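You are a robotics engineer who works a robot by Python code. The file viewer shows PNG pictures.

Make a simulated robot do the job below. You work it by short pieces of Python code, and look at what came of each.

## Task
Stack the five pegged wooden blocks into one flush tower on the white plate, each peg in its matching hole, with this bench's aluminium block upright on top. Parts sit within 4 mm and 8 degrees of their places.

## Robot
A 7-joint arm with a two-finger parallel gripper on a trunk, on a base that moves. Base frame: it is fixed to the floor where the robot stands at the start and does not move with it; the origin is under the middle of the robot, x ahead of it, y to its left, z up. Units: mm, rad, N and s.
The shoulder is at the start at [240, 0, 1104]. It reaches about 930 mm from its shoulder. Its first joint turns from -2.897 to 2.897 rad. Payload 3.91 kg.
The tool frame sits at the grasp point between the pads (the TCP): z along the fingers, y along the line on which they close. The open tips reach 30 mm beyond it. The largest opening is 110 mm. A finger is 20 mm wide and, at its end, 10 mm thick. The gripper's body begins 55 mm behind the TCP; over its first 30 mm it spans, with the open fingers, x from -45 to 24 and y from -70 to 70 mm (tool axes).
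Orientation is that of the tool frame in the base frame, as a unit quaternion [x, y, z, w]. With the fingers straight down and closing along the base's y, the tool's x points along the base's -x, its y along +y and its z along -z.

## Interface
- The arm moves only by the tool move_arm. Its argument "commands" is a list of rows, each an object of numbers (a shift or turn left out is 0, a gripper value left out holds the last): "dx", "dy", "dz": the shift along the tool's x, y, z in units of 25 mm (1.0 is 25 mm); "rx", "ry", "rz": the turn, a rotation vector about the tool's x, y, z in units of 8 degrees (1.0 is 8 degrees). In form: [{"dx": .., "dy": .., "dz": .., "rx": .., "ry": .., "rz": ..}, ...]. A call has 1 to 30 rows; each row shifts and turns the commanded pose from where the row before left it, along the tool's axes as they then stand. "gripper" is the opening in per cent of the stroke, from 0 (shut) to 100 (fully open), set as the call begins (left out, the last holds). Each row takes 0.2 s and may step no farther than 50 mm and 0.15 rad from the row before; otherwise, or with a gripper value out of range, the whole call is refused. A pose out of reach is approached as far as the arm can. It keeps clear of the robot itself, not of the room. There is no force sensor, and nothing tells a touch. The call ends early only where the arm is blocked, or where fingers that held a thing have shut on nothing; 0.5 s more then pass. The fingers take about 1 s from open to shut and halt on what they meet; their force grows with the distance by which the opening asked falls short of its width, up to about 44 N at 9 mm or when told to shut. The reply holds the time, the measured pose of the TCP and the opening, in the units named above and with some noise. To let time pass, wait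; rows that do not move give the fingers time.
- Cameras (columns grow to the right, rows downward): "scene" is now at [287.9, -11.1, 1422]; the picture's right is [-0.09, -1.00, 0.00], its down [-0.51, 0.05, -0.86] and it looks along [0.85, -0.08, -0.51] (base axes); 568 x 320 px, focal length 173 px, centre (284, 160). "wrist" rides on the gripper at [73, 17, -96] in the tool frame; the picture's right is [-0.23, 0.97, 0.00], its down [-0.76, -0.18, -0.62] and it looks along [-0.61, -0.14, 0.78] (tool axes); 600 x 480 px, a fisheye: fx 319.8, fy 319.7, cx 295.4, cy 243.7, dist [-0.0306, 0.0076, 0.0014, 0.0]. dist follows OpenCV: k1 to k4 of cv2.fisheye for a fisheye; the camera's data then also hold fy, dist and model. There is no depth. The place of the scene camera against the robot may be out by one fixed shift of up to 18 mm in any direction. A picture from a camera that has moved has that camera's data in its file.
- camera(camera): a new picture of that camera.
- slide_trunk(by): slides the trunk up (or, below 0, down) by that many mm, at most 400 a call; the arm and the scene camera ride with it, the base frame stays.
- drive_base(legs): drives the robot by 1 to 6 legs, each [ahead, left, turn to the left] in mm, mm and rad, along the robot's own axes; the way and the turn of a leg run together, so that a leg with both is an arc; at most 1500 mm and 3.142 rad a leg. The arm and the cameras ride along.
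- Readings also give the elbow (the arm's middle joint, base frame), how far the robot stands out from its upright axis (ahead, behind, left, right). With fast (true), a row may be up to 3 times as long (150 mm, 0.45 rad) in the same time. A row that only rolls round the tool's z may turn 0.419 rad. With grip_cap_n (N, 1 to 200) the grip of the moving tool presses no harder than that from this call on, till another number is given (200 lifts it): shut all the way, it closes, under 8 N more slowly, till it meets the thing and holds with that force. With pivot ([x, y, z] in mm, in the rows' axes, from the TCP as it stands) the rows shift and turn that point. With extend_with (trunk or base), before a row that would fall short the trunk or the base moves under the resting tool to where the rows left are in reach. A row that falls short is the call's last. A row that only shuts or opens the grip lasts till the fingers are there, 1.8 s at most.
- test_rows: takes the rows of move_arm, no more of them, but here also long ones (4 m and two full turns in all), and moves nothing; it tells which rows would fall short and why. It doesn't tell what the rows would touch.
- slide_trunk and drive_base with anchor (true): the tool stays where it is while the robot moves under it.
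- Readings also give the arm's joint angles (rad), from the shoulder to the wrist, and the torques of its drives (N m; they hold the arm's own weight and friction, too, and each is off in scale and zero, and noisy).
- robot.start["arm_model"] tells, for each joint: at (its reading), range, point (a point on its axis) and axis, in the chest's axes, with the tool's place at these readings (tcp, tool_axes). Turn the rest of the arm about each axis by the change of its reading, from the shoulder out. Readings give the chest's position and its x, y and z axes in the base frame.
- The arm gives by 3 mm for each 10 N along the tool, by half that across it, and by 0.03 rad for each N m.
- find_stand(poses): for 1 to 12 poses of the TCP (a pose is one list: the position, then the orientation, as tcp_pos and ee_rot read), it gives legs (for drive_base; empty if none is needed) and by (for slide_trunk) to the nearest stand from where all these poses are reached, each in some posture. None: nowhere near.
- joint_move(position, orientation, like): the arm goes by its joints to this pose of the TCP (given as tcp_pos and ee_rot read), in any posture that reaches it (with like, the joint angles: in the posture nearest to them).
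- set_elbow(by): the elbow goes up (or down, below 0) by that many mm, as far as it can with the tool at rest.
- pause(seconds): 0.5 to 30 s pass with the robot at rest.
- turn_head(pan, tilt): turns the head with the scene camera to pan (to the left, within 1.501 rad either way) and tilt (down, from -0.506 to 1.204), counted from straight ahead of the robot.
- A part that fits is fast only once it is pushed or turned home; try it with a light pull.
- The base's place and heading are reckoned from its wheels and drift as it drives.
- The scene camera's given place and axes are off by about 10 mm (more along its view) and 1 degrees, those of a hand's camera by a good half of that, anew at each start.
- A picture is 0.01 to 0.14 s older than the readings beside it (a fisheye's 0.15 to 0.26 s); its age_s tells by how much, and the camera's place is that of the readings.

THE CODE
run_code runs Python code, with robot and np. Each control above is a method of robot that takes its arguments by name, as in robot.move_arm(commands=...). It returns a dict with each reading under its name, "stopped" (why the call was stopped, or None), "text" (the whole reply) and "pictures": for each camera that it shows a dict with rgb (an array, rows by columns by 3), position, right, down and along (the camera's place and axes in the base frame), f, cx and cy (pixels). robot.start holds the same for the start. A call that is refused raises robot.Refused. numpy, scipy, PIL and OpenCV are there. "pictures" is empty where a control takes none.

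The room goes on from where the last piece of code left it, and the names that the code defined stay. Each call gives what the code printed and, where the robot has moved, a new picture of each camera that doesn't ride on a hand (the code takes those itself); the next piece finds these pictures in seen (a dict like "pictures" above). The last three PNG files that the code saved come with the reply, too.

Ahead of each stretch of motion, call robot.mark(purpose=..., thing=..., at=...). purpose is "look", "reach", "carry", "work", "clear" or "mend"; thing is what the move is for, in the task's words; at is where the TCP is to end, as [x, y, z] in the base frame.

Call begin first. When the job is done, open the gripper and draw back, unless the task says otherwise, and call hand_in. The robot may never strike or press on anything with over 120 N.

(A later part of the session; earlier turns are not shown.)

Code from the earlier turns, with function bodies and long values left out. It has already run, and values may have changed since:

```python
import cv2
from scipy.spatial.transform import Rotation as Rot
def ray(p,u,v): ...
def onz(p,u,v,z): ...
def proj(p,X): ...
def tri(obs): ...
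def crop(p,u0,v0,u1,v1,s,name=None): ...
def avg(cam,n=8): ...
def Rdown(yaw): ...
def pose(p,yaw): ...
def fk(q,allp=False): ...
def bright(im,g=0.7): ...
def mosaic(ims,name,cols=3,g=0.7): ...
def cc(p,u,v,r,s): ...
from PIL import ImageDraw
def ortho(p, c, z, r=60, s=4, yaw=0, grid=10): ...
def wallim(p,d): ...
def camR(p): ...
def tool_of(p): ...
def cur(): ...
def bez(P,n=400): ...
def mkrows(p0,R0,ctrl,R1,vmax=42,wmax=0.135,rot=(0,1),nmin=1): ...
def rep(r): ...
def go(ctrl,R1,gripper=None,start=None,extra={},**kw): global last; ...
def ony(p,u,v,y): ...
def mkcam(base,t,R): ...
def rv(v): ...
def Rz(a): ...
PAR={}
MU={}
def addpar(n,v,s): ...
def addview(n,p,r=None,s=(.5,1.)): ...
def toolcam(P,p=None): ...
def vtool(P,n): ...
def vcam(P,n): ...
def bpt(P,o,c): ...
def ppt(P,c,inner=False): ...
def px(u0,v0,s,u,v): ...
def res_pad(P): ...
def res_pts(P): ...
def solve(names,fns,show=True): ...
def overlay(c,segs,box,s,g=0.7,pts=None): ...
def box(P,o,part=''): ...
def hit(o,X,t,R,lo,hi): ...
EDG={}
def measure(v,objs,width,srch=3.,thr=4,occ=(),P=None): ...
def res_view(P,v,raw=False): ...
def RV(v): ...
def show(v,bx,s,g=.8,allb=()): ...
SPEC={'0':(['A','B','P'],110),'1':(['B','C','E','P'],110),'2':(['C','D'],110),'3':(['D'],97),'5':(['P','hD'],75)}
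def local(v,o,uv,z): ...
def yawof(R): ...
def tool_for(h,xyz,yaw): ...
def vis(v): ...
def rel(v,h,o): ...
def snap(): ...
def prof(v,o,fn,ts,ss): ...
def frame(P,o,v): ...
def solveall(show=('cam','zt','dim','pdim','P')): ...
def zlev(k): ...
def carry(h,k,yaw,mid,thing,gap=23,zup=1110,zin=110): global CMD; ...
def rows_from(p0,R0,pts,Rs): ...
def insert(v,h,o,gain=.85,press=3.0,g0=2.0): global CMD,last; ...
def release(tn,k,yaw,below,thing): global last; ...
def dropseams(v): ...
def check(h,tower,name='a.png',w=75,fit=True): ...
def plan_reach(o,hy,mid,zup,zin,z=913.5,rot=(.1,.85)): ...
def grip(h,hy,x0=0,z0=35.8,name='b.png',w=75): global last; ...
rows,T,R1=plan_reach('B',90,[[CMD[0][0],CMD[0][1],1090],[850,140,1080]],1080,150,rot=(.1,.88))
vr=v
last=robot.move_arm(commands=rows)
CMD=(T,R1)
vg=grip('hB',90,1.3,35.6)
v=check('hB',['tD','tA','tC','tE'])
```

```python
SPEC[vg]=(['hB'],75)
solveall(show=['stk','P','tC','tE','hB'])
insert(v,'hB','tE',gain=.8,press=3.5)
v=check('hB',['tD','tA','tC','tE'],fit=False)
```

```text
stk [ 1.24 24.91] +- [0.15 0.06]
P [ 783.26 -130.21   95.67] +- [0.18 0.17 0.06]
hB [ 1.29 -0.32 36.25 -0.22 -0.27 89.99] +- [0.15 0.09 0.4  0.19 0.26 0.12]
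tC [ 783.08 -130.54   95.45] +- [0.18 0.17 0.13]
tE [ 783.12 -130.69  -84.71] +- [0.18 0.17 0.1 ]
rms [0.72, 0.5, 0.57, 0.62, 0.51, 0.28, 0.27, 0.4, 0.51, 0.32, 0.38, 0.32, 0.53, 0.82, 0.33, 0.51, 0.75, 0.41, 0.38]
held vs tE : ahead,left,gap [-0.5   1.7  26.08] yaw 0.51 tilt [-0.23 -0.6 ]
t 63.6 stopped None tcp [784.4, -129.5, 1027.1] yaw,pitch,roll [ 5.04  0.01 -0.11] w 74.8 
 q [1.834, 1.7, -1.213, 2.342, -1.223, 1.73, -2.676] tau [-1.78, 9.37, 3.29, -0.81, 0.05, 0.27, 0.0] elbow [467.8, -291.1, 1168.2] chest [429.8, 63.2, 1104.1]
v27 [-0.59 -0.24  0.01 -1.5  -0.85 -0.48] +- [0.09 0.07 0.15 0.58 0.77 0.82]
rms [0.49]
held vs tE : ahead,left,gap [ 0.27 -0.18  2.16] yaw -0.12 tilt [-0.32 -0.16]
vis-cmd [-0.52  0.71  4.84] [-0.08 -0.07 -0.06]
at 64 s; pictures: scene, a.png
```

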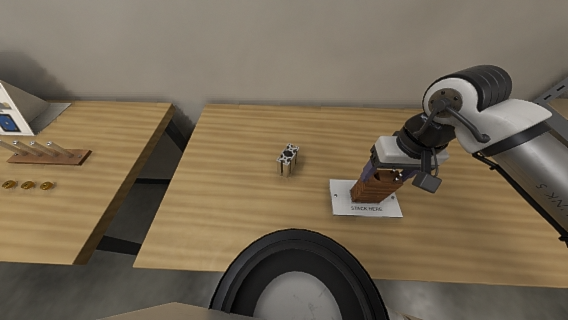

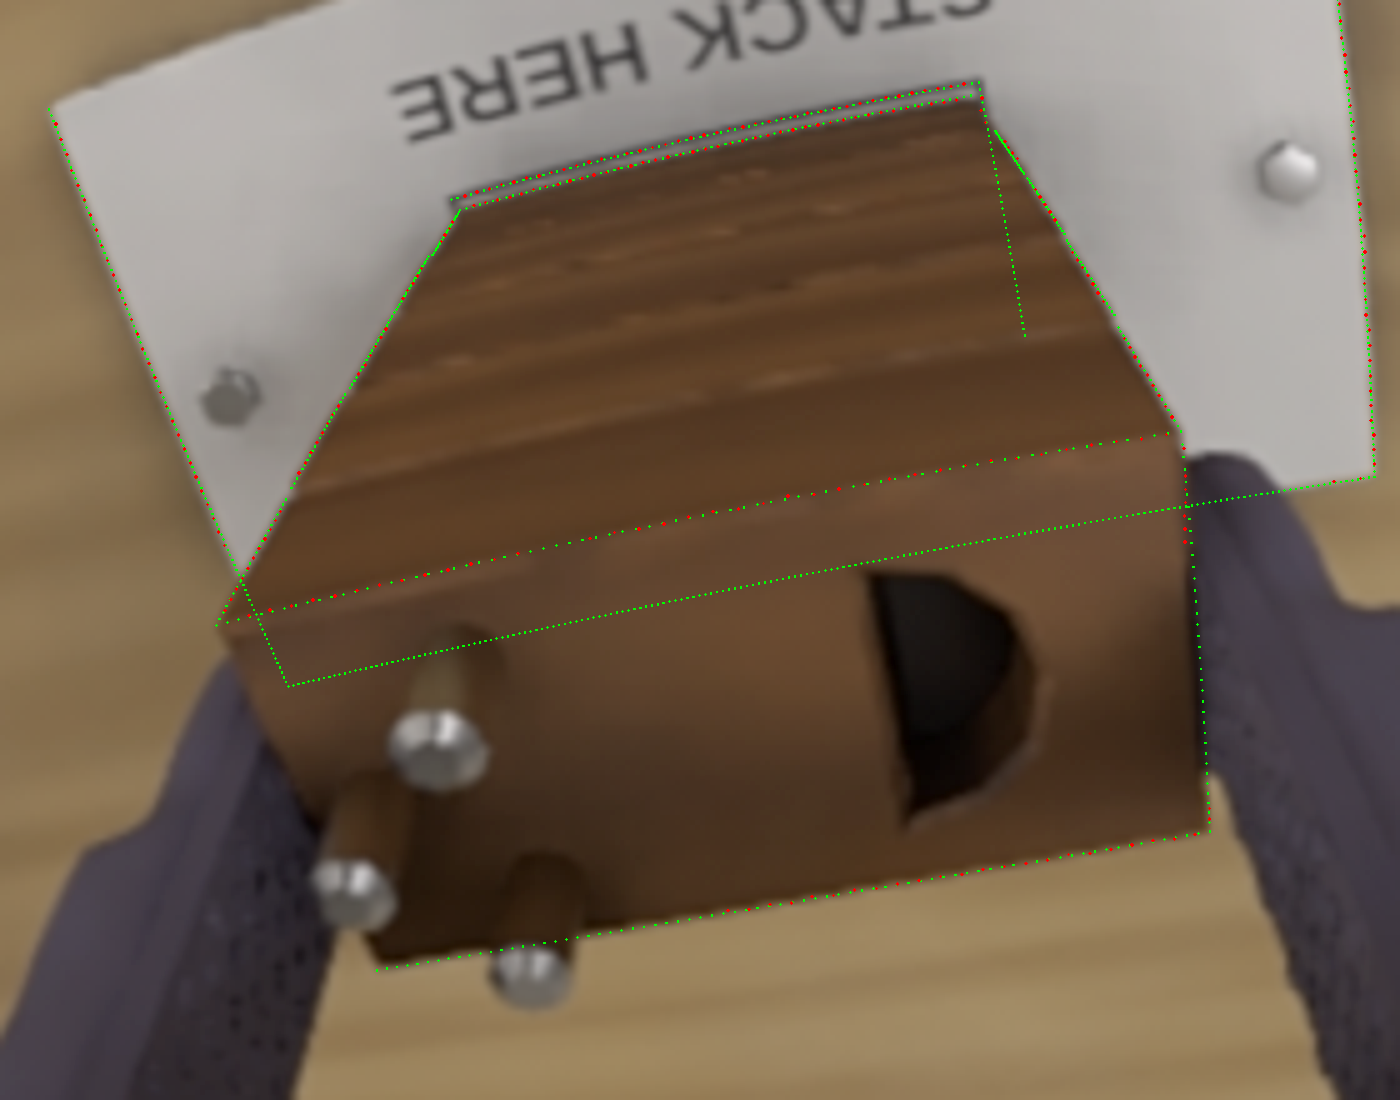

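```python
v27=v
PAR['L'][:]=[862,113,-22]; MU['L'][:]=PAR['L']
ims=[]
for k in ['1','5','16','26','27','0']:
    c=vcam(PAR,k); u,w_=proj(c,[862,113,915]); print(k,u,w_); u=int(min(max(u,60),540)); w_=int(min(max(w_,60),420))
    E0=EDG.pop(k); ims.append(show(k,(u-60,w_-60,u+60,w_+60),4,g=1,allb=['L'])); EDG[k]=E0
mosaic(ims,'a.png',g=.8)
for q in [(438,752),(354,897),(532,977)]:
    print([ (z,local(v27,'hB',px(150,70,5,*q),z)) for z in (34,36,38)])
for q in [(293,417),(222,534),(352,599)]:
    print('base front',local(vg,'hB',px(170,90,4,*q),24))
```

```text
1 399.24303965601894 139.0403231509552
5 591.1980774136225 220.25151752727984
16 569.4504715805738 221.4201094574458
26 539.0672830966221 194.74253901653557
27 555.5848115995548 205.28710451009675
0 436.4812053839762 301.4459247200201
[(34, array([-19.84,   9.81])), (36, array([-19.07,  11.05])), (38, array([-18.3 ,  12.29]))]
[(34, array([-31.2 ,  -1.93])), (36, array([-30.19,  -0.45])), (38, array([-29.18,   1.04]))]
[(34, array([-19.67, -13.12])), (36, array([-18.9 , -11.39])), (38, array([-18.13,  -9.67]))]
base front [-17.58  14.72]
base front [-29.18   3.27]
base front [-18.41  -7.79]
at 64 s; pictures: a.png
```

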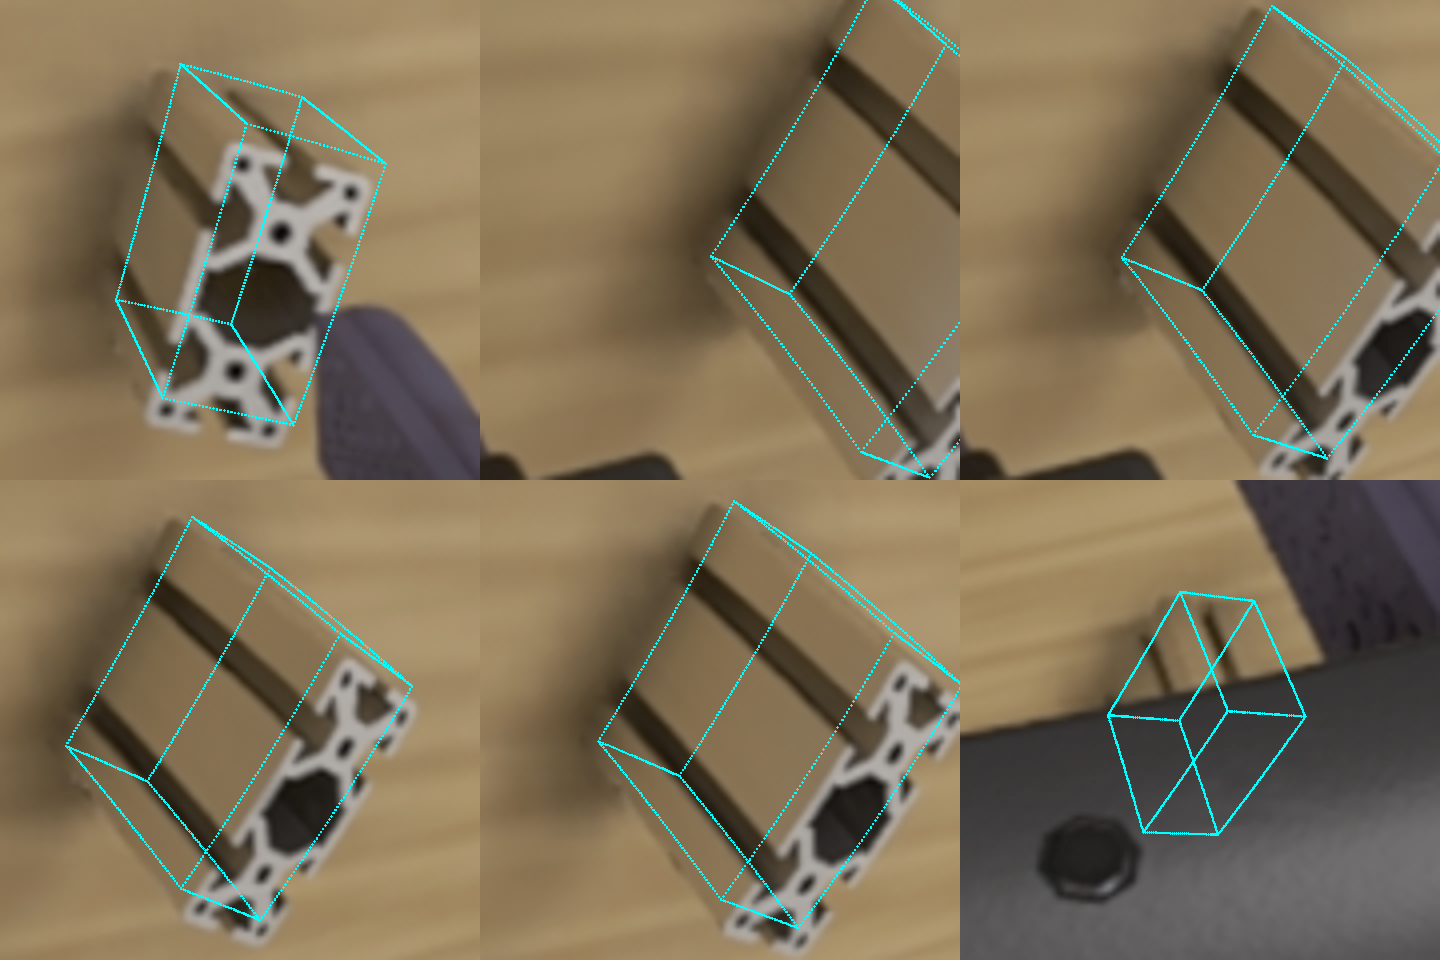

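```python
def blob(p,uv,r=2.2):
    g=p['rgb'].astype(np.float32).mean(2); uv=np.array(uv,float)
    a=np.arange(-r,r+.01,r/8); X,Y=np.meshgrid(a,a); m=np.hypot(X,Y)<=r
    for i in range(8):
        w=cv2.remap(g,(X+uv[0]).astype(np.float32),(Y+uv[1]).astype(np.float32),cv2.INTER_CUBIC); th=(w[m].min()+np.percentile(w[m],80))/2; w=np.clip(th-w,0,None)*m
        uv+=[(w*X).sum()/w.sum(),(w*Y).sum()/w.sum()]
    return uv
c1=vcam(PAR,'1'); c2=vcam(PAR,'26'); Xs=[]
for a,b in [((281,232),(346,268)),((236,371),(263,394)),((243,164),(346,199)),((351,192),(404,232)),((167,410),(200,429)),((270,431),(260,451))]:
    X,e=tri([(c1,*blob(c1,px(339,79,4,*a))),(c2,*blob(c2,px(479,134,4,*b)))]); print(X,e); Xs.append(X)
Xs=np.array(Xs); cen=Xs.mean(0); d=(Xs[1]+Xs[4]+Xs[5]-Xs[0]-Xs[2]-Xs[3]); yaw=np.degrees(np.arctan2(d[1],d[0]))
print(cen,yaw,np.linalg.norm(Xs[1]-Xs[0])); print((Xs-cen)@Rz(np.radians(yaw)))
addpar('L',[cen[0],cen[1],yaw],3); addpar('ldim',[76,38,cen[2]-PAR['zt'][0]],[2,2,2])
im=ortho(c1,cen,cen[2],r=50,s=9,yaw=np.radians(yaw)); dr=ImageDraw.Draw(im)
for s in (1,-1):
  for x,y in [(-18.8,11.3),(-18.8,-11.3),(-30,0)]:
    u,w_=(50-y)*9,(50-s*x)*9; dr.ellipse([u-3.3*9,w_-3.3*9,u+3.3*9,w_+3.3*9],outline=(255,0,0))
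im.save('a.png')
```

```text
[844.61 112.97 953.4 ] [array([ 0. , -0.2]), array([-0.1,  0.2])]
[879.91  98.8  953.54] [array([ 0. , -0.1]), array([-0. ,  0.1])]
[826.03 104.85 953.59] [array([ 0. , -0.2]), array([-0.1,  0.2])]
[836.51 131.33 953.6 ] [array([ 0. , -0.2]), array([-0. ,  0.2])]
[887.59  80.09 953.87] [array([ 0. , -0.1]), array([-0. ,  0.1])]
[898.31 106.7  953.69] [array([ 0. , -0.1]), array([-0. ,  0.1])]
[862.16 105.79 953.61] -21.832692828597438 38.03664486669623
[[-18.96   0.14  -0.21]
 [ 19.07   0.11  -0.08]
 [-33.19 -14.31  -0.02]
 [-33.3   14.17  -0.02]
 [ 33.17 -14.4    0.25]
 [ 33.22  14.29   0.08]]
at 64 s; pictures: a.png
```

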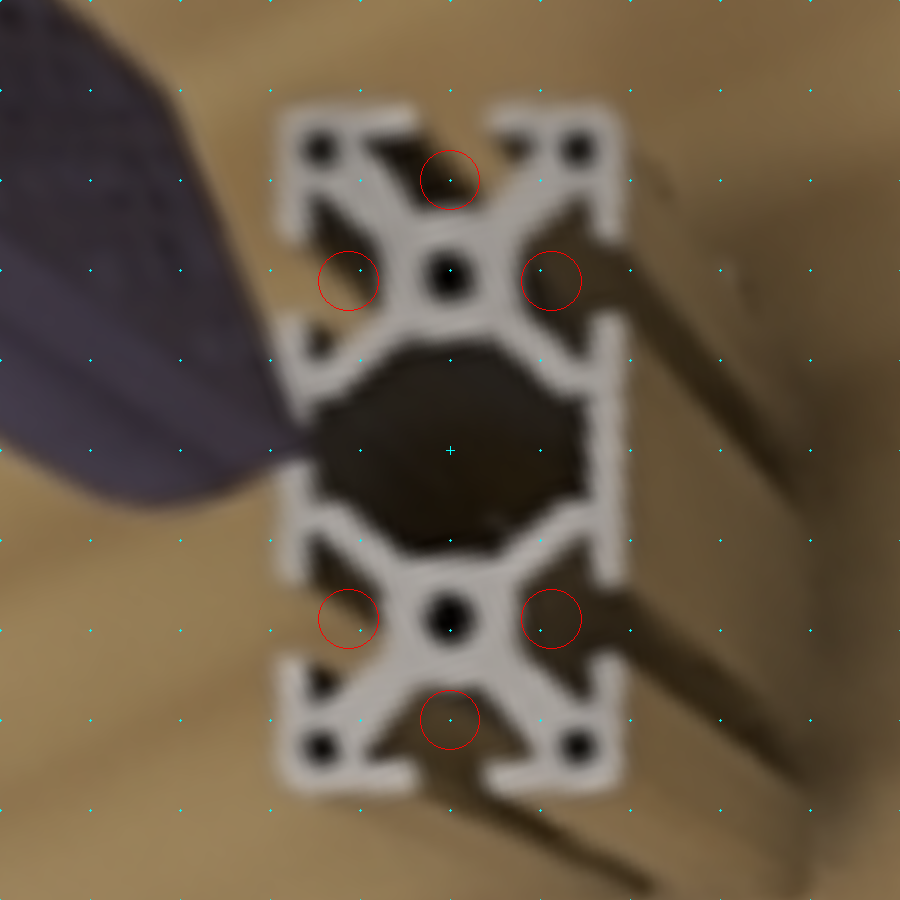

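```python
c0=CMD[0]
rows,T,R1=plan_reach('L',0,[[c0[0],c0[1],1120],[c0[0],c0[1],1140],[862,106,1130]],1090,130,z=956,rot=(.2,.85))
v=release('tB',4,PAR['P'][2],['tD','tA','tC','tE'],'wooden block with the half-round hole'); SPEC[v]=(['P','tD','tA','tC','tE','tB'],97); vr=v
show(vr,(150,50,430,310),4).save('a.png')
robot.mark(purpose='reach',thing='aluminium block',at=[float(x) for x in T])
last=robot.move_arm(commands=rows); rep(last); CMD=(T,R1)
v=snap(); show(v,(120,50,480,350),4,allb=['L'],g=1).save('b.png')
```

```text
[[785.0, -131.0, 1022.0], [785.0, -131.0, 1035.0], [785.0, -130.0, 1063.0], [789.0, -118.0, 1098.0], [800.0, -84.0, 1114.0], [812.0, -48.0, 1117.0], [824.0, -11.0, 1113.0], [836.0, 25.0, 1104.0], [847.0, 59.0, 1089.0], [856.0, 86.0, 1064.0], [861.0, 102.0, 1029.0], [862.0, 106.0, 990.0], [862.0, 106.0, 965.0], [862.0, 106.0, 956.0]]
[0.0, 0.0, 0.0, 3.3, 3.8, 3.8, 3.8, 3.8, 3.8, 3.8, 0.9, 0.0, 0.0]
every row is in reach
t 64.4 stopped None tcp [785.1, -131.0, 1023.8] yaw,pitch,roll [ 5.04  0.01 -0.11] w 97.0 
 q [1.838, 1.696, -1.222, 2.349, -1.234, 1.726, -2.674] tau [-1.14, 10.89, 7.39, -1.73, -0.07, 0.2, 0.03] elbow [468.2, -288.9, 1161.5] chest [429.6, 62.4, 1103.6]
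v28 [-0.35 -0.27 -1.46 -2.03 -1.38 -0.12] +- [0.08 0.06 0.11 0.57 0.75 0.88]
tB [ 783.55 -130.71   95.12] +- [0.09 0.07 0.17]
rms [0.34]
t 67.3 stopped None tcp [863.4, 106.1, 955.4] yaw,pitch,roll [-22.01  -0.02  -0.11] w 97.0 
 q [1.068, 1.843, -1.497, 2.353, -1.325, 1.433, -1.484] tau [-1.39, 11.05, 7.63, -1.31, -0.07, 0.15, 0.05] elbow [722.7, -224.6, 1203.9] chest [429.9, 62.3, 1103.4]
at 67 s; pictures: scene, a.png, b.png
```

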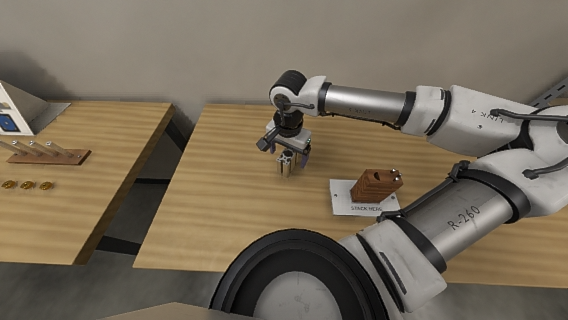

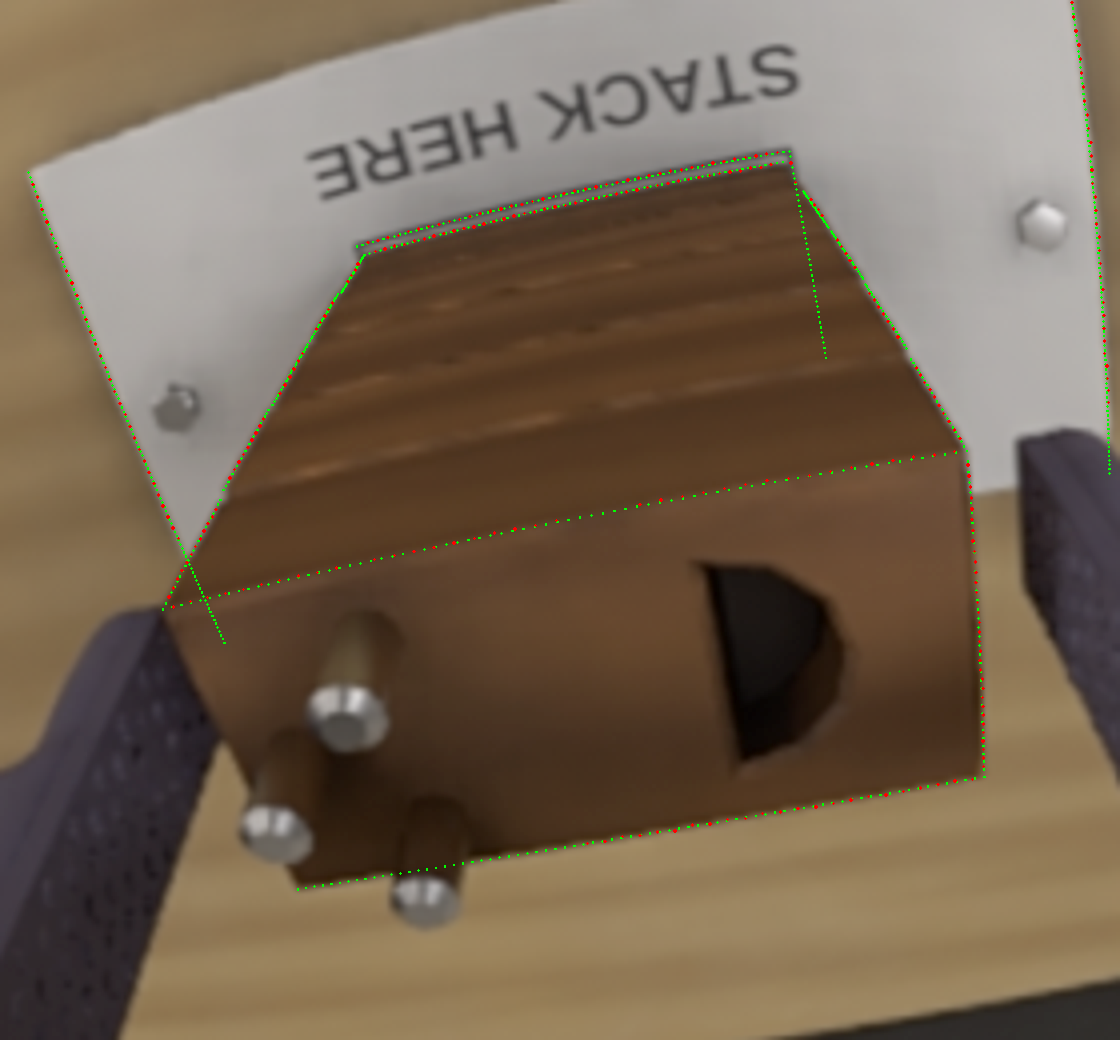

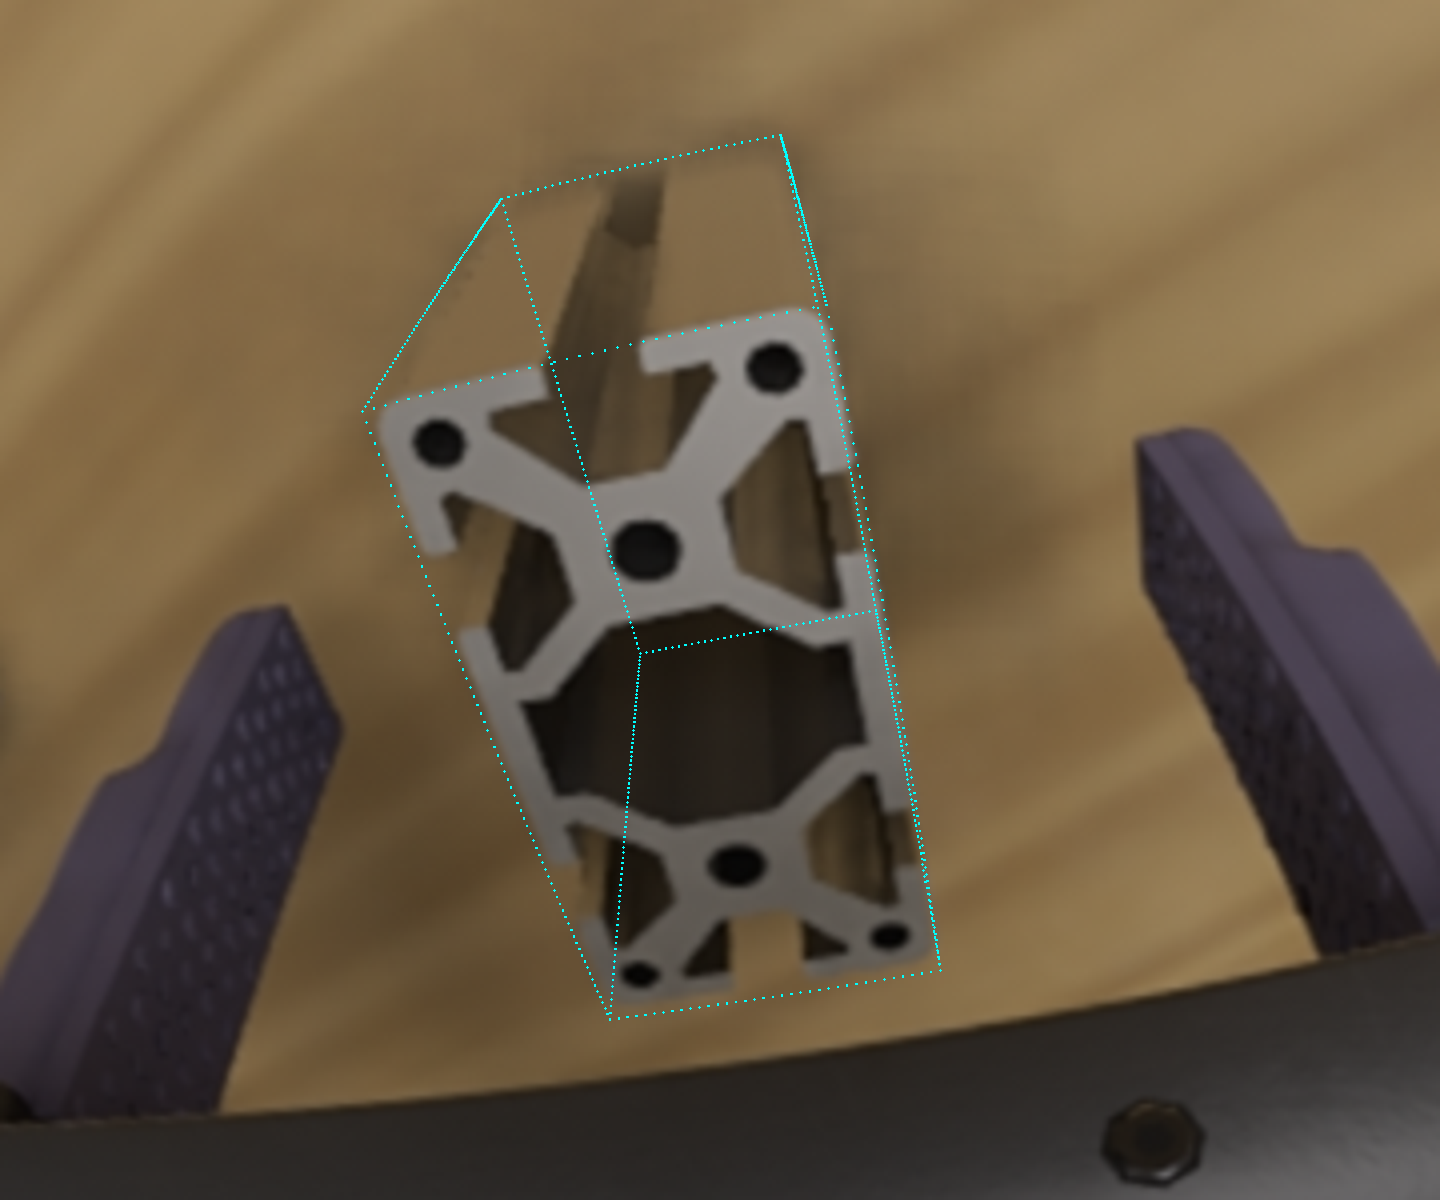

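```python
vL=v
addpar('bore',[19.05,33.3,14.3],[.1,.2,.2]); BO={}
def bores(P,o,v):
    t,R=frame(P,o,v); a,b,c=P['bore']; z=P['ldim'][2]
    return np.array([(-a,0,z),(a,0,z),(-b,-c,z),(-b,c,z),(b,-c,z),(b,c,z)])@R.T+t
def meas_bores(v,o):
    c=vcam(PAR,v); t,R=frame(PAR,o,v); g=c['rgb'].astype(np.float32).mean(2); out=[]
    for i,X in enumerate(bores(PAR,o,v)):
        r=4.8 if i<2 else 3.4; a=np.arange(-r,r+.01,r/20); U,V=np.meshgrid(a,a); m=np.hypot(U,V)<=r
        for it in range(10):
            Q=X+U[...,None]*R[:,0]+V[...,None]*R[:,1]; uv=proj(c,Q).astype(np.float32); w=cv2.remap(g,uv[...,0],uv[...,1],cv2.INTER_CUBIC)
            lo=np.percentile(w[m],8); hi=np.percentile(w[m],80); w=np.clip((hi-w)/(hi-lo)*2.5-.75,0,1)*m
            X=(Q*w[...,None]).sum((0,1))/w.sum()
        out.append(proj(c,X))
    BO[v]=(o,np.array(out),np.ones(6))
def RB(v): return lambda P:((proj(vcam(P,v),bores(P,BO[v][0],v))-BO[v][1])*BO[v][2][:,None]).ravel()/.2
for k in ('1','26',vL): meas_bores(k,'L')
def solveall(show=()):
    vs=sorted(set(SPEC)|set(BO))
    names=['cam','zt','dim','pad','pdim','ppeg','ldim','stk','bore']+sorted({o for s in SPEC.values() for o in s[0]}|{b[0] for b in BO.values()})+['v'+v for v in vs]
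    solve(names,[res_pad]+[RV(v) for v in SPEC]+[RB(v) for v in BO],show=show)
solveall(['cam','zt','dim','ldim','bore','L','tB','tE','stk','v'+vL])
t,R=frame(PAR,'L',vL); tt,Rt=vtool(PAR,vL); hp=Rt.T@(t-tt); print('in tool',hp,np.degrees(Rot.from_matrix(Rt.T@R@np.diag([-1,1,-1.])).as_rotvec()))
last=robot.move_arm(commands=[{}],gripper=0,grip_cap_n=40); rep(last)
v=snap(); vg=v; addpar('hL',[hp[0],-.2,hp[2],0,0,0],[1,1,1,.4,.4,1])
for i in range(2): meas_bores(v,'hL'); solve(['hL'],[RB(v)])
print(RB(v)(PAR)*.2)
show(v,(120,50,480,350),4,allb=['hL'],g=.9).save('b.png')
```

```text
cam [-2.06 -1.02  3.23  9.97 -7.43 -5.88] +- [0.14 0.12 0.38 0.47 0.6  0.84]
zt [878.33] +- [0.45]
dim [75.79 37.78 23.01] +- [0.09 0.05 0.07]
ldim [76.   38.   74.66] +- [2.   2.   0.42]
stk [ 1.26 24.92] +- [0.14 0.05]
bore [19.02 33.23 14.24] +- [0.06 0.07 0.05]
L [862.59 106.   -21.79] +- [0.27 0.24 0.08]
tB [ 783.6  -130.72   95.09] +- [0.19 0.17 0.19]
tE [ 783.21 -130.74  -84.74] +- [0.17 0.16 0.09]
v29 [-0.02  0.58  1.68 -0.08 -0.37  0.06] +- [0.23 0.28 0.3  0.98 0.98 0.94]
rms [0.88, 0.5, 0.57, 0.62, 0.52, 0.28, 0.27, 0.4, 0.51, 0.32, 0.38, 0.32, 0.54, 0.82, 0.34, 0.52, 0.74, 0.42, 0.38, 0.3, 0.36, 0.36, 0.33]
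in tool [ 0.9  -1.36 78.73] [-0.08  0.04 -0.06]
t 69.1 stopped None tcp [863.3, 106.1, 955.7] yaw,pitch,roll [-21.9    0.13   0.09] w 37.8 
 q [1.07, 1.841, -1.496, 2.354, -1.326, 1.431, -1.484] tau [-1.72, 11.26, 7.38, -1.66, -0.05, 0.23, 0.06] elbow [725.4, -223.5, 1202.7] chest [429.9, 62.3, 1103.4]
hL [ 0.71 -0.44 76.81  0.16  0.03 -0.06] +- [0.29 0.3  0.18 0.23 0.16 0.06]
rms [0.27]
hL [ 0.71 -0.44 76.81  0.16  0.03 -0.06] +- [0.29 0.3  0.18 0.23 0.16 0.06]
rms [0.26]
[ 0.08 -0.07  0.02  0.01 -0.01 -0.01 -0.06  0.05  0.06 -0.06 -0.07  0.05]
at 69 s; pictures: scene, b.png
```

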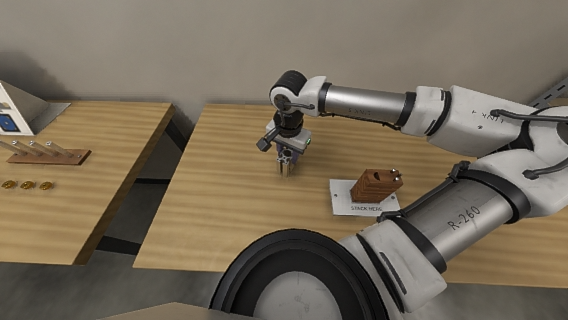

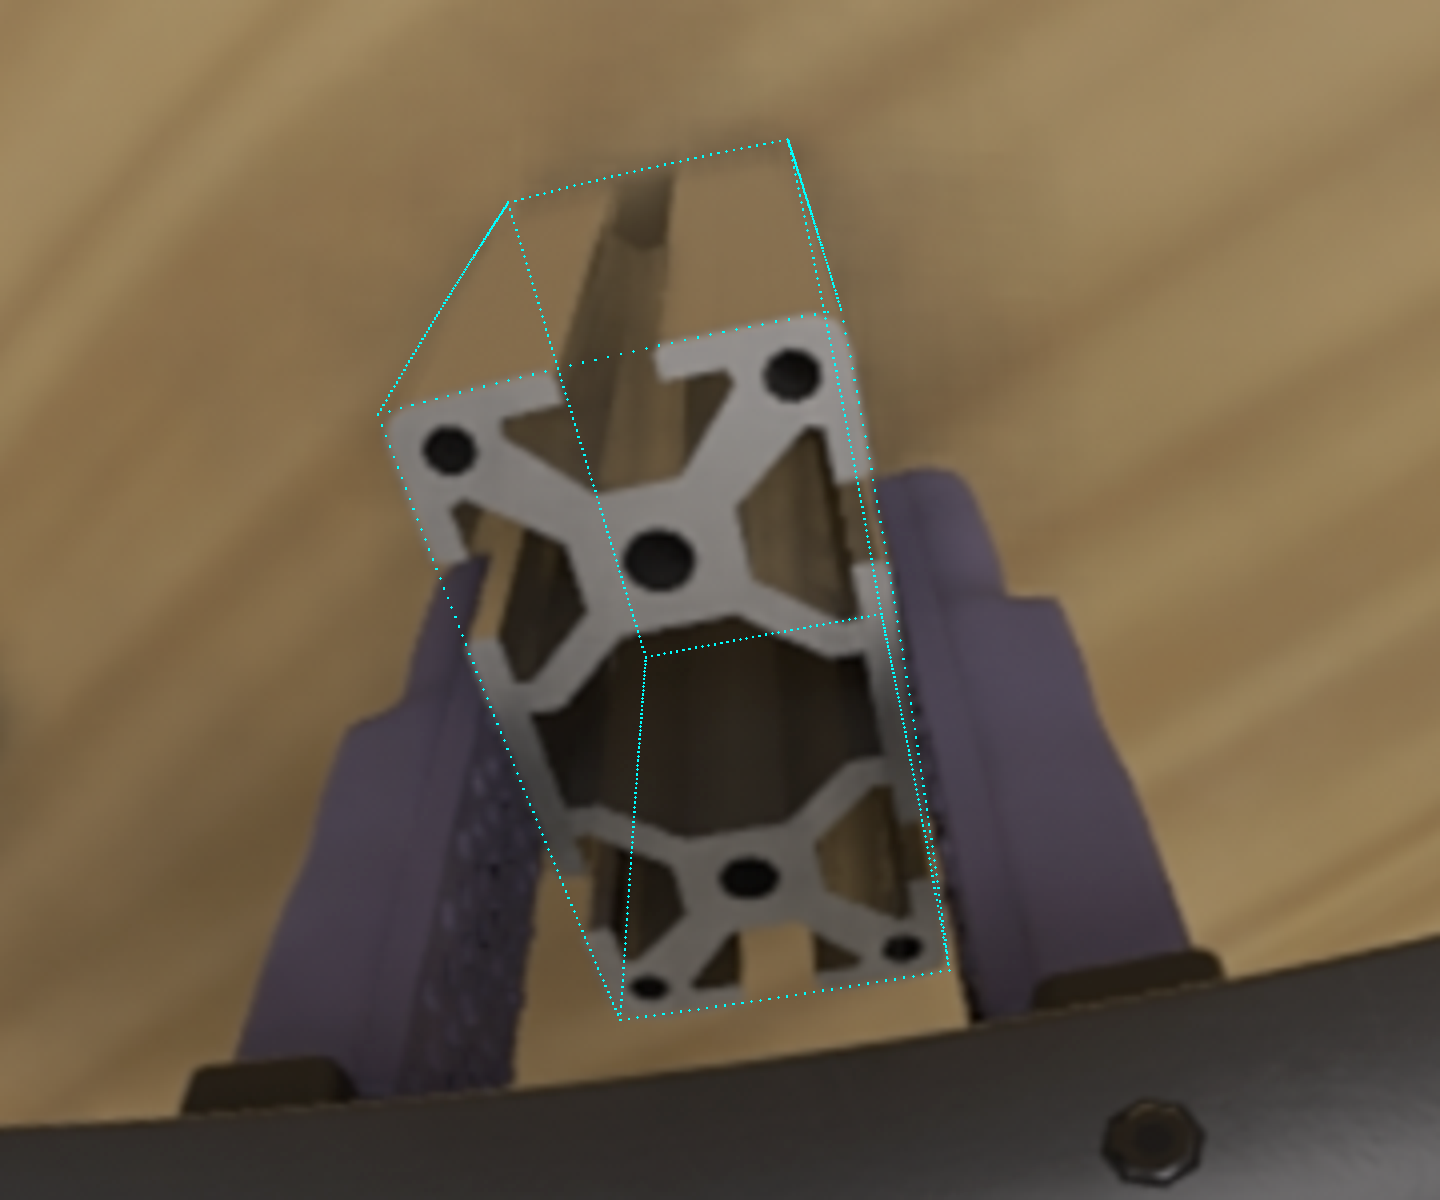

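```python
c0=CMD[0]
T,R1=tool_for('hL',[*PAR['tB'][:2],zlev(5)+23],PAR['tB'][2]-180)
ctrl=[[c0[0],c0[1],1100],[c0[0],c0[1],1180],T+[0,0,70],T]
rows,P=mkrows(*CMD,ctrl,R1,rot=(.05,.92),wmax=.147); print(P.round().tolist()); t=robot.test_rows(commands=rows)['text']; print(t)
assert 'every row' in t
robot.mark(purpose='carry',thing='aluminium block',at=[float(x) for x in T-[0,0,23]])
last=robot.move_arm(commands=rows+[{},{}]); rep(last); CMD=(T,R1)
v=snap(); TW=['tD','tA','tC','tE','tB']
def checkL(v):
    for i in range(2): meas_bores(v,'hL'); solve(['hL'],[RB(v)],show=i==1)
    print('bore shift',BO[v][1]-BO[vg][1])
    for sr in (4,2,1.5):
        measure(v,['P']+TW,38,srch=sr,thr=7,occ=['hL']); dropseams(v); solve(['v'+v],[RV(v)],show=sr==1.5)
    rel(v,'hL','tB'); print('vis-cmd',vis(v)[0]-CMD[0],np.degrees((vis(v)[1]*CMD[1].inv()).as_rotvec()))
checkL(v)
show(v,(150,10,430,320),4,allb=['hL']).save('a.png'); show(v,(215,50,345,160),10,allb=['hL']).save('b.png')
```

```text
[[862.0, 106.0, 956.0], [862.0, 106.0, 969.0], [862.0, 105.0, 999.0], [861.0, 102.0, 1040.0], [858.0, 92.0, 1080.0], [851.0, 71.0, 1115.0], [840.0, 40.0, 1139.0], [828.0, 3.0, 1153.0], [815.0, -36.0, 1159.0], [803.0, -75.0, 1156.0], [790.0, -112.0, 1144.0], [785.0, -130.0, 1125.0], [784.0, -131.0, 1115.0]]
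every row is in reach
t 72.0 stopped None tcp [784.5, -130.9, 1114.2] yaw,pitch,roll [-84.81   0.01  -0.32] w 37.8 
 q [1.829, 1.84, -1.035, 2.211, -1.019, 1.813, -1.141] tau [-1.8, 11.77, 7.47, -4.09, 0.01, 0.24, 0.06] elbow [469.0, -278.7, 1217.8] chest [429.9, 62.3, 1103.9]
hL [ 0.69 -0.43 76.82  0.14  0.03 -0.06] +- [0.29 0.3  0.18 0.23 0.16 0.06]
rms [0.2]
bore shift [[ 0.06 -0.01]
 [-0.    0.  ]
 [-0.01  0.03]
 [-0.02  0.07]
 [-0.02  0.  ]
 [-0.03  0.03]]
v31 [ 1.05  0.71 -0.52  0.72 -0.98  0.17] +- [0.22 0.2  0.34 0.88 0.91 0.88]
rms [0.37]
held vs tB : ahead,left,gap [ 0.88  0.52 23.6 ] yaw 0.18 tilt [ 0.35 -0.06]
vis-cmd [ 1.09  0.57 -1.3 ] [0.04 0.2  0.19]
at 72 s; pictures: scene, a.png, b.png
```

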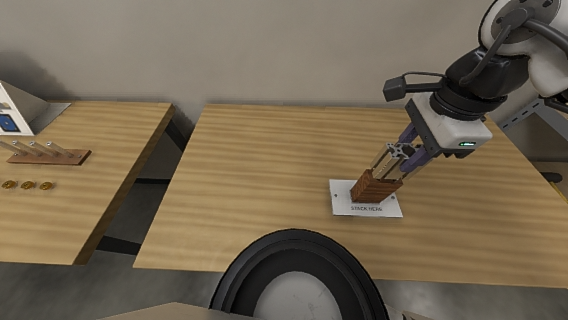

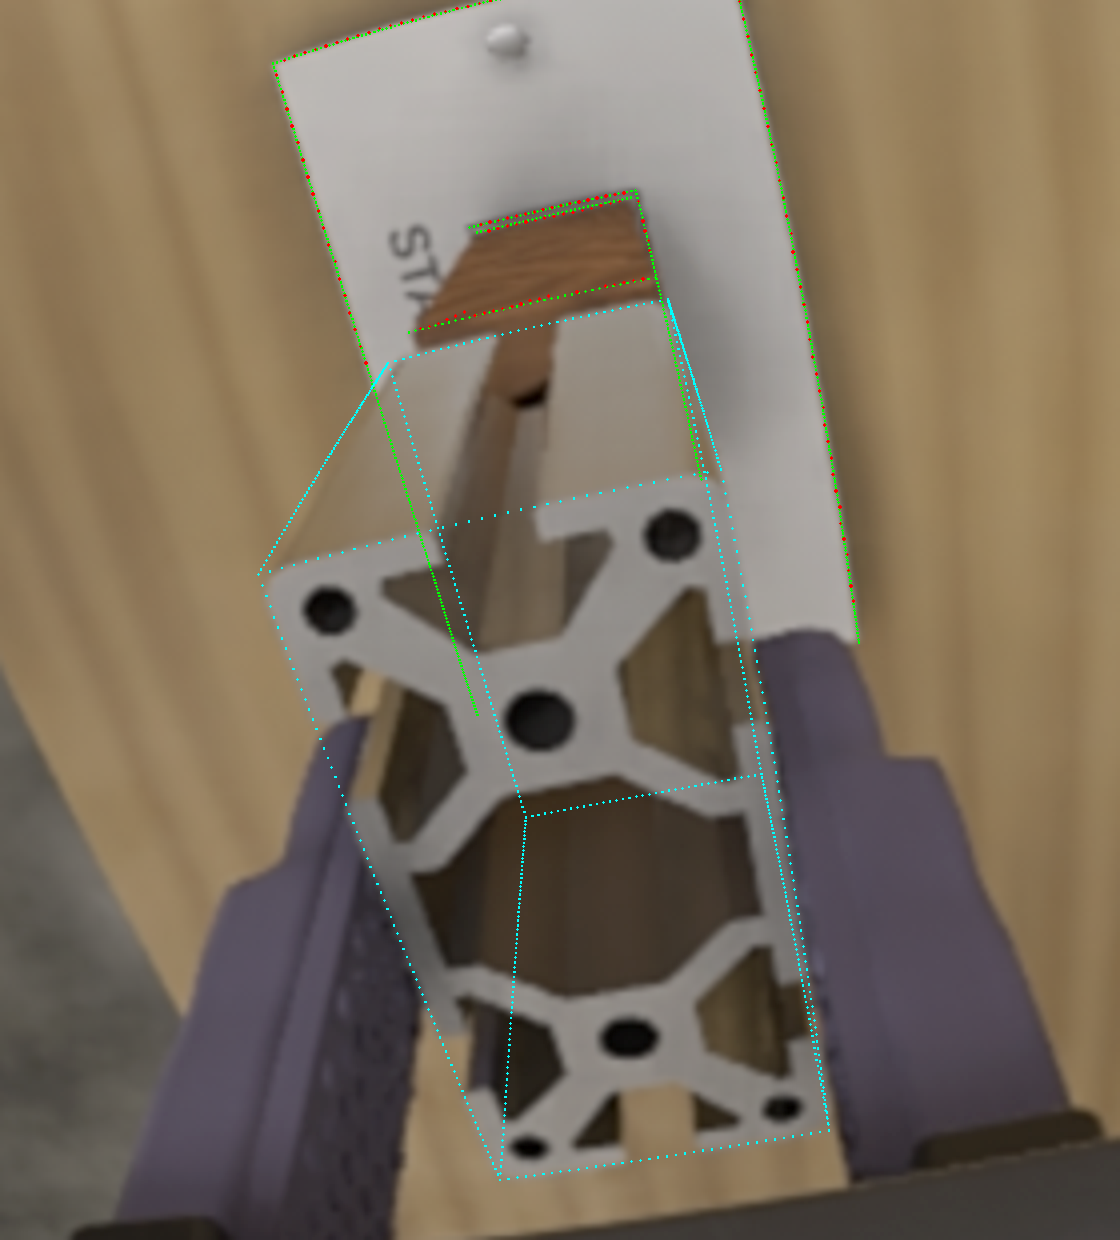

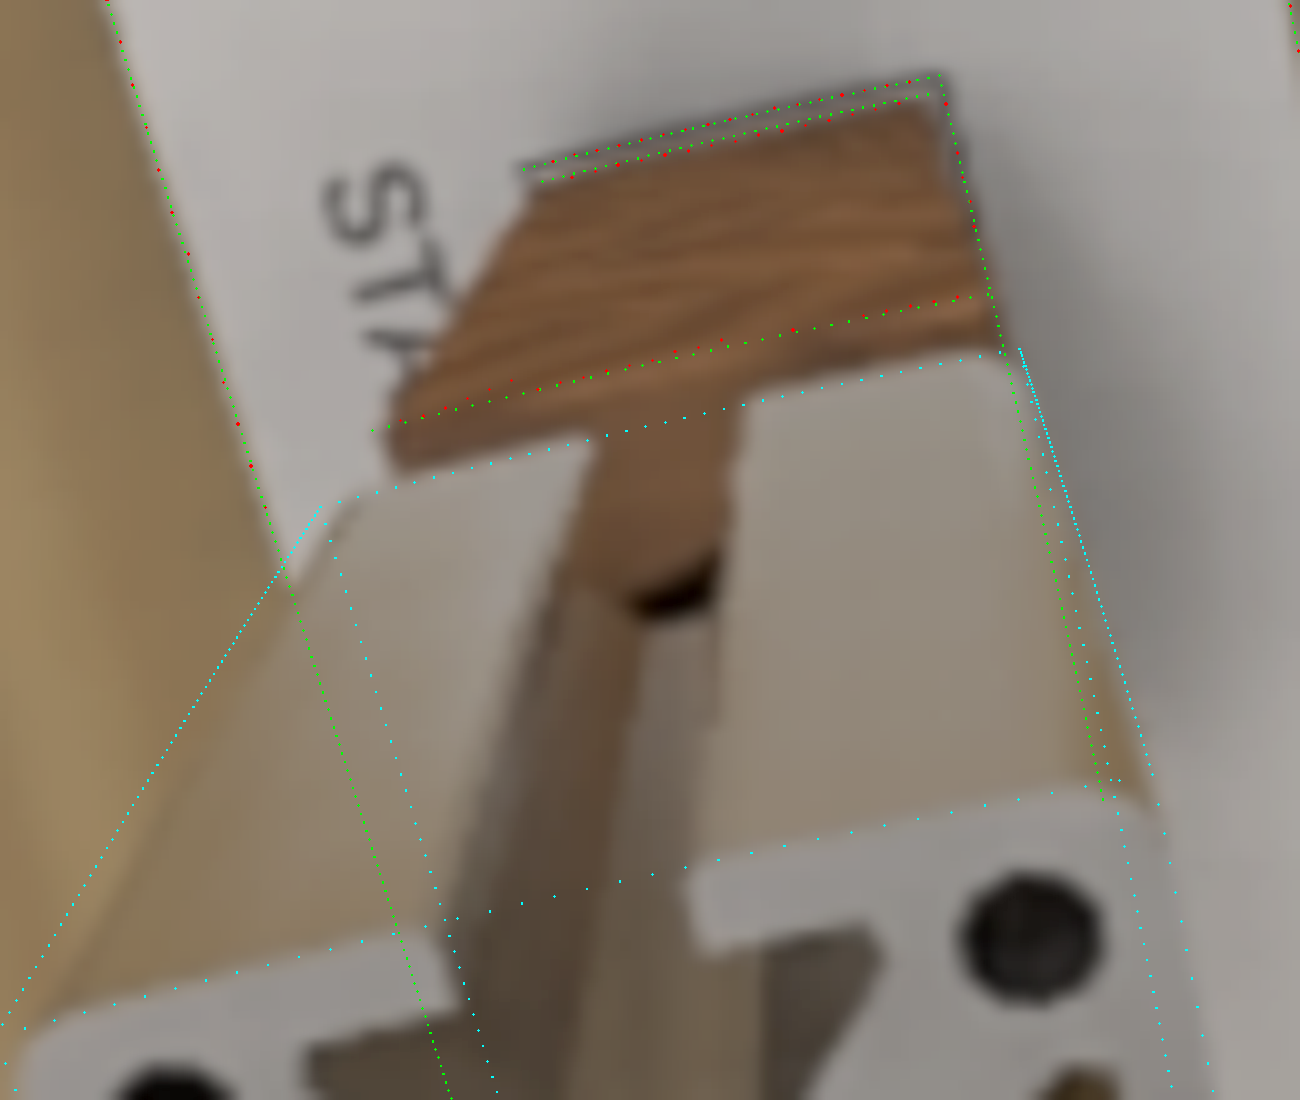

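```python
for q in [(597,432),(745,402),(480,455),(900,369)]: print('alu bottom',local(v,'hL',px(215,50,10,*q),-1))
for q in [(381,432),(393,470),(990,300),(995,345),(700,343)]: print('tower top',local(v,'tB',px(215,50,10,*q),23))
for q in [(349,718),(277,835),(426,902)]: print('pins',local(vr,'tB',px(150,50,4,*q),36.3))
SPEC[v]=(['P']+TW,38); solveall(['tB','hL','v'+v]); rel(v,'hL','tB')
```

```text
alu bottom [-38.14  -3.74]
alu bottom [-37.95   4.27]
alu bottom [-38.43 -10.1 ]
alu bottom [-37.98  12.63]
tower top [37.68 18.41]
tower top [35.11 18.35]
tower top [ 37.53 -18.93]
tower top [ 34.67 -18.64]
tower top [38.51 -1.58]
pins [-18.87  11.3 ]
pins [-30.19  -0.08]
pins [-18.91 -11.32]
hL [ 0.71 -0.45 77.17  0.16  0.01 -0.06] +- [0.34 0.25 0.48 0.18 0.15 0.07]
tB [ 783.5  -130.75   95.08] +- [0.19 0.17 0.19]
v31 [ 0.92  0.6  -0.46  0.63 -0.85  0.17] +- [0.27 0.26 0.36 0.89 0.92 0.89]
rms [0.97, 0.5, 0.57, 0.62, 0.51, 0.29, 0.28, 0.4, 0.52, 0.32, 0.38, 0.33, 0.54, 0.82, 0.33, 0.52, 0.74, 0.42, 0.38, 0.3, 0.35, 0.31, 0.34, 0.35, 0.22, 0.13]
held vs tB : ahead,left,gap [ 0.81  0.45 23.37] yaw 0.21 tilt [ 0.37 -0.03]
at 72 s; pictures: none, as the robot has not moved
```

```python
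insert(v,'hL','tB',gain=.8,press=3.5)
v=snap(); checkL(v)
show(v,(150,10,430,320),4,allb=['hL']).save('a.png')
ps2=avg('scene'); crop(ps2,330,120,450,230,9,'b.png')
```

```text
held vs tB : ahead,left,gap [ 0.81  0.45 23.37] yaw 0.21 tilt [ 0.37 -0.03]
t 73.4 stopped None tcp [783.4, -131.8, 1092.2] yaw,pitch,roll [-85.22  -0.08  -0.08] w 37.8 
 q [1.871, 1.873, -1.101, 2.25, -1.037, 1.723, -1.164] tau [-1.15, 10.13, 5.92, -2.79, -0.09, 0.14, 0.09] elbow [458.5, -268.6, 1227.7] chest [429.8, 62.3, 1104.1]
hL [ 0.66 -0.41 77.21  0.13 -0.01 -0.06] +- [0.29 0.3  0.18 0.23 0.16 0.06]
rms [0.15]
bore shift [[ 0.05 -0.02]
 [-0.02  0.01]
 [ 0.01  0.04]
 [-0.01  0.07]
 [-0.02  0.  ]
 [-0.03  0.03]]
v32 [ 0.38  0.02  0.45  0.01 -0.22  0.99] +- [0.17 0.17 0.31 0.84 0.82 0.86]
rms [0.43]
held vs tB : ahead,left,gap [0.02 0.01 2.47] yaw -0.33 tilt [ 0.2 -0. ]
vis-cmd [0.59 0.42 2.76] [ 0.02  0.07 -0.18]
at 73 s; pictures: scene, a.png, b.png
```

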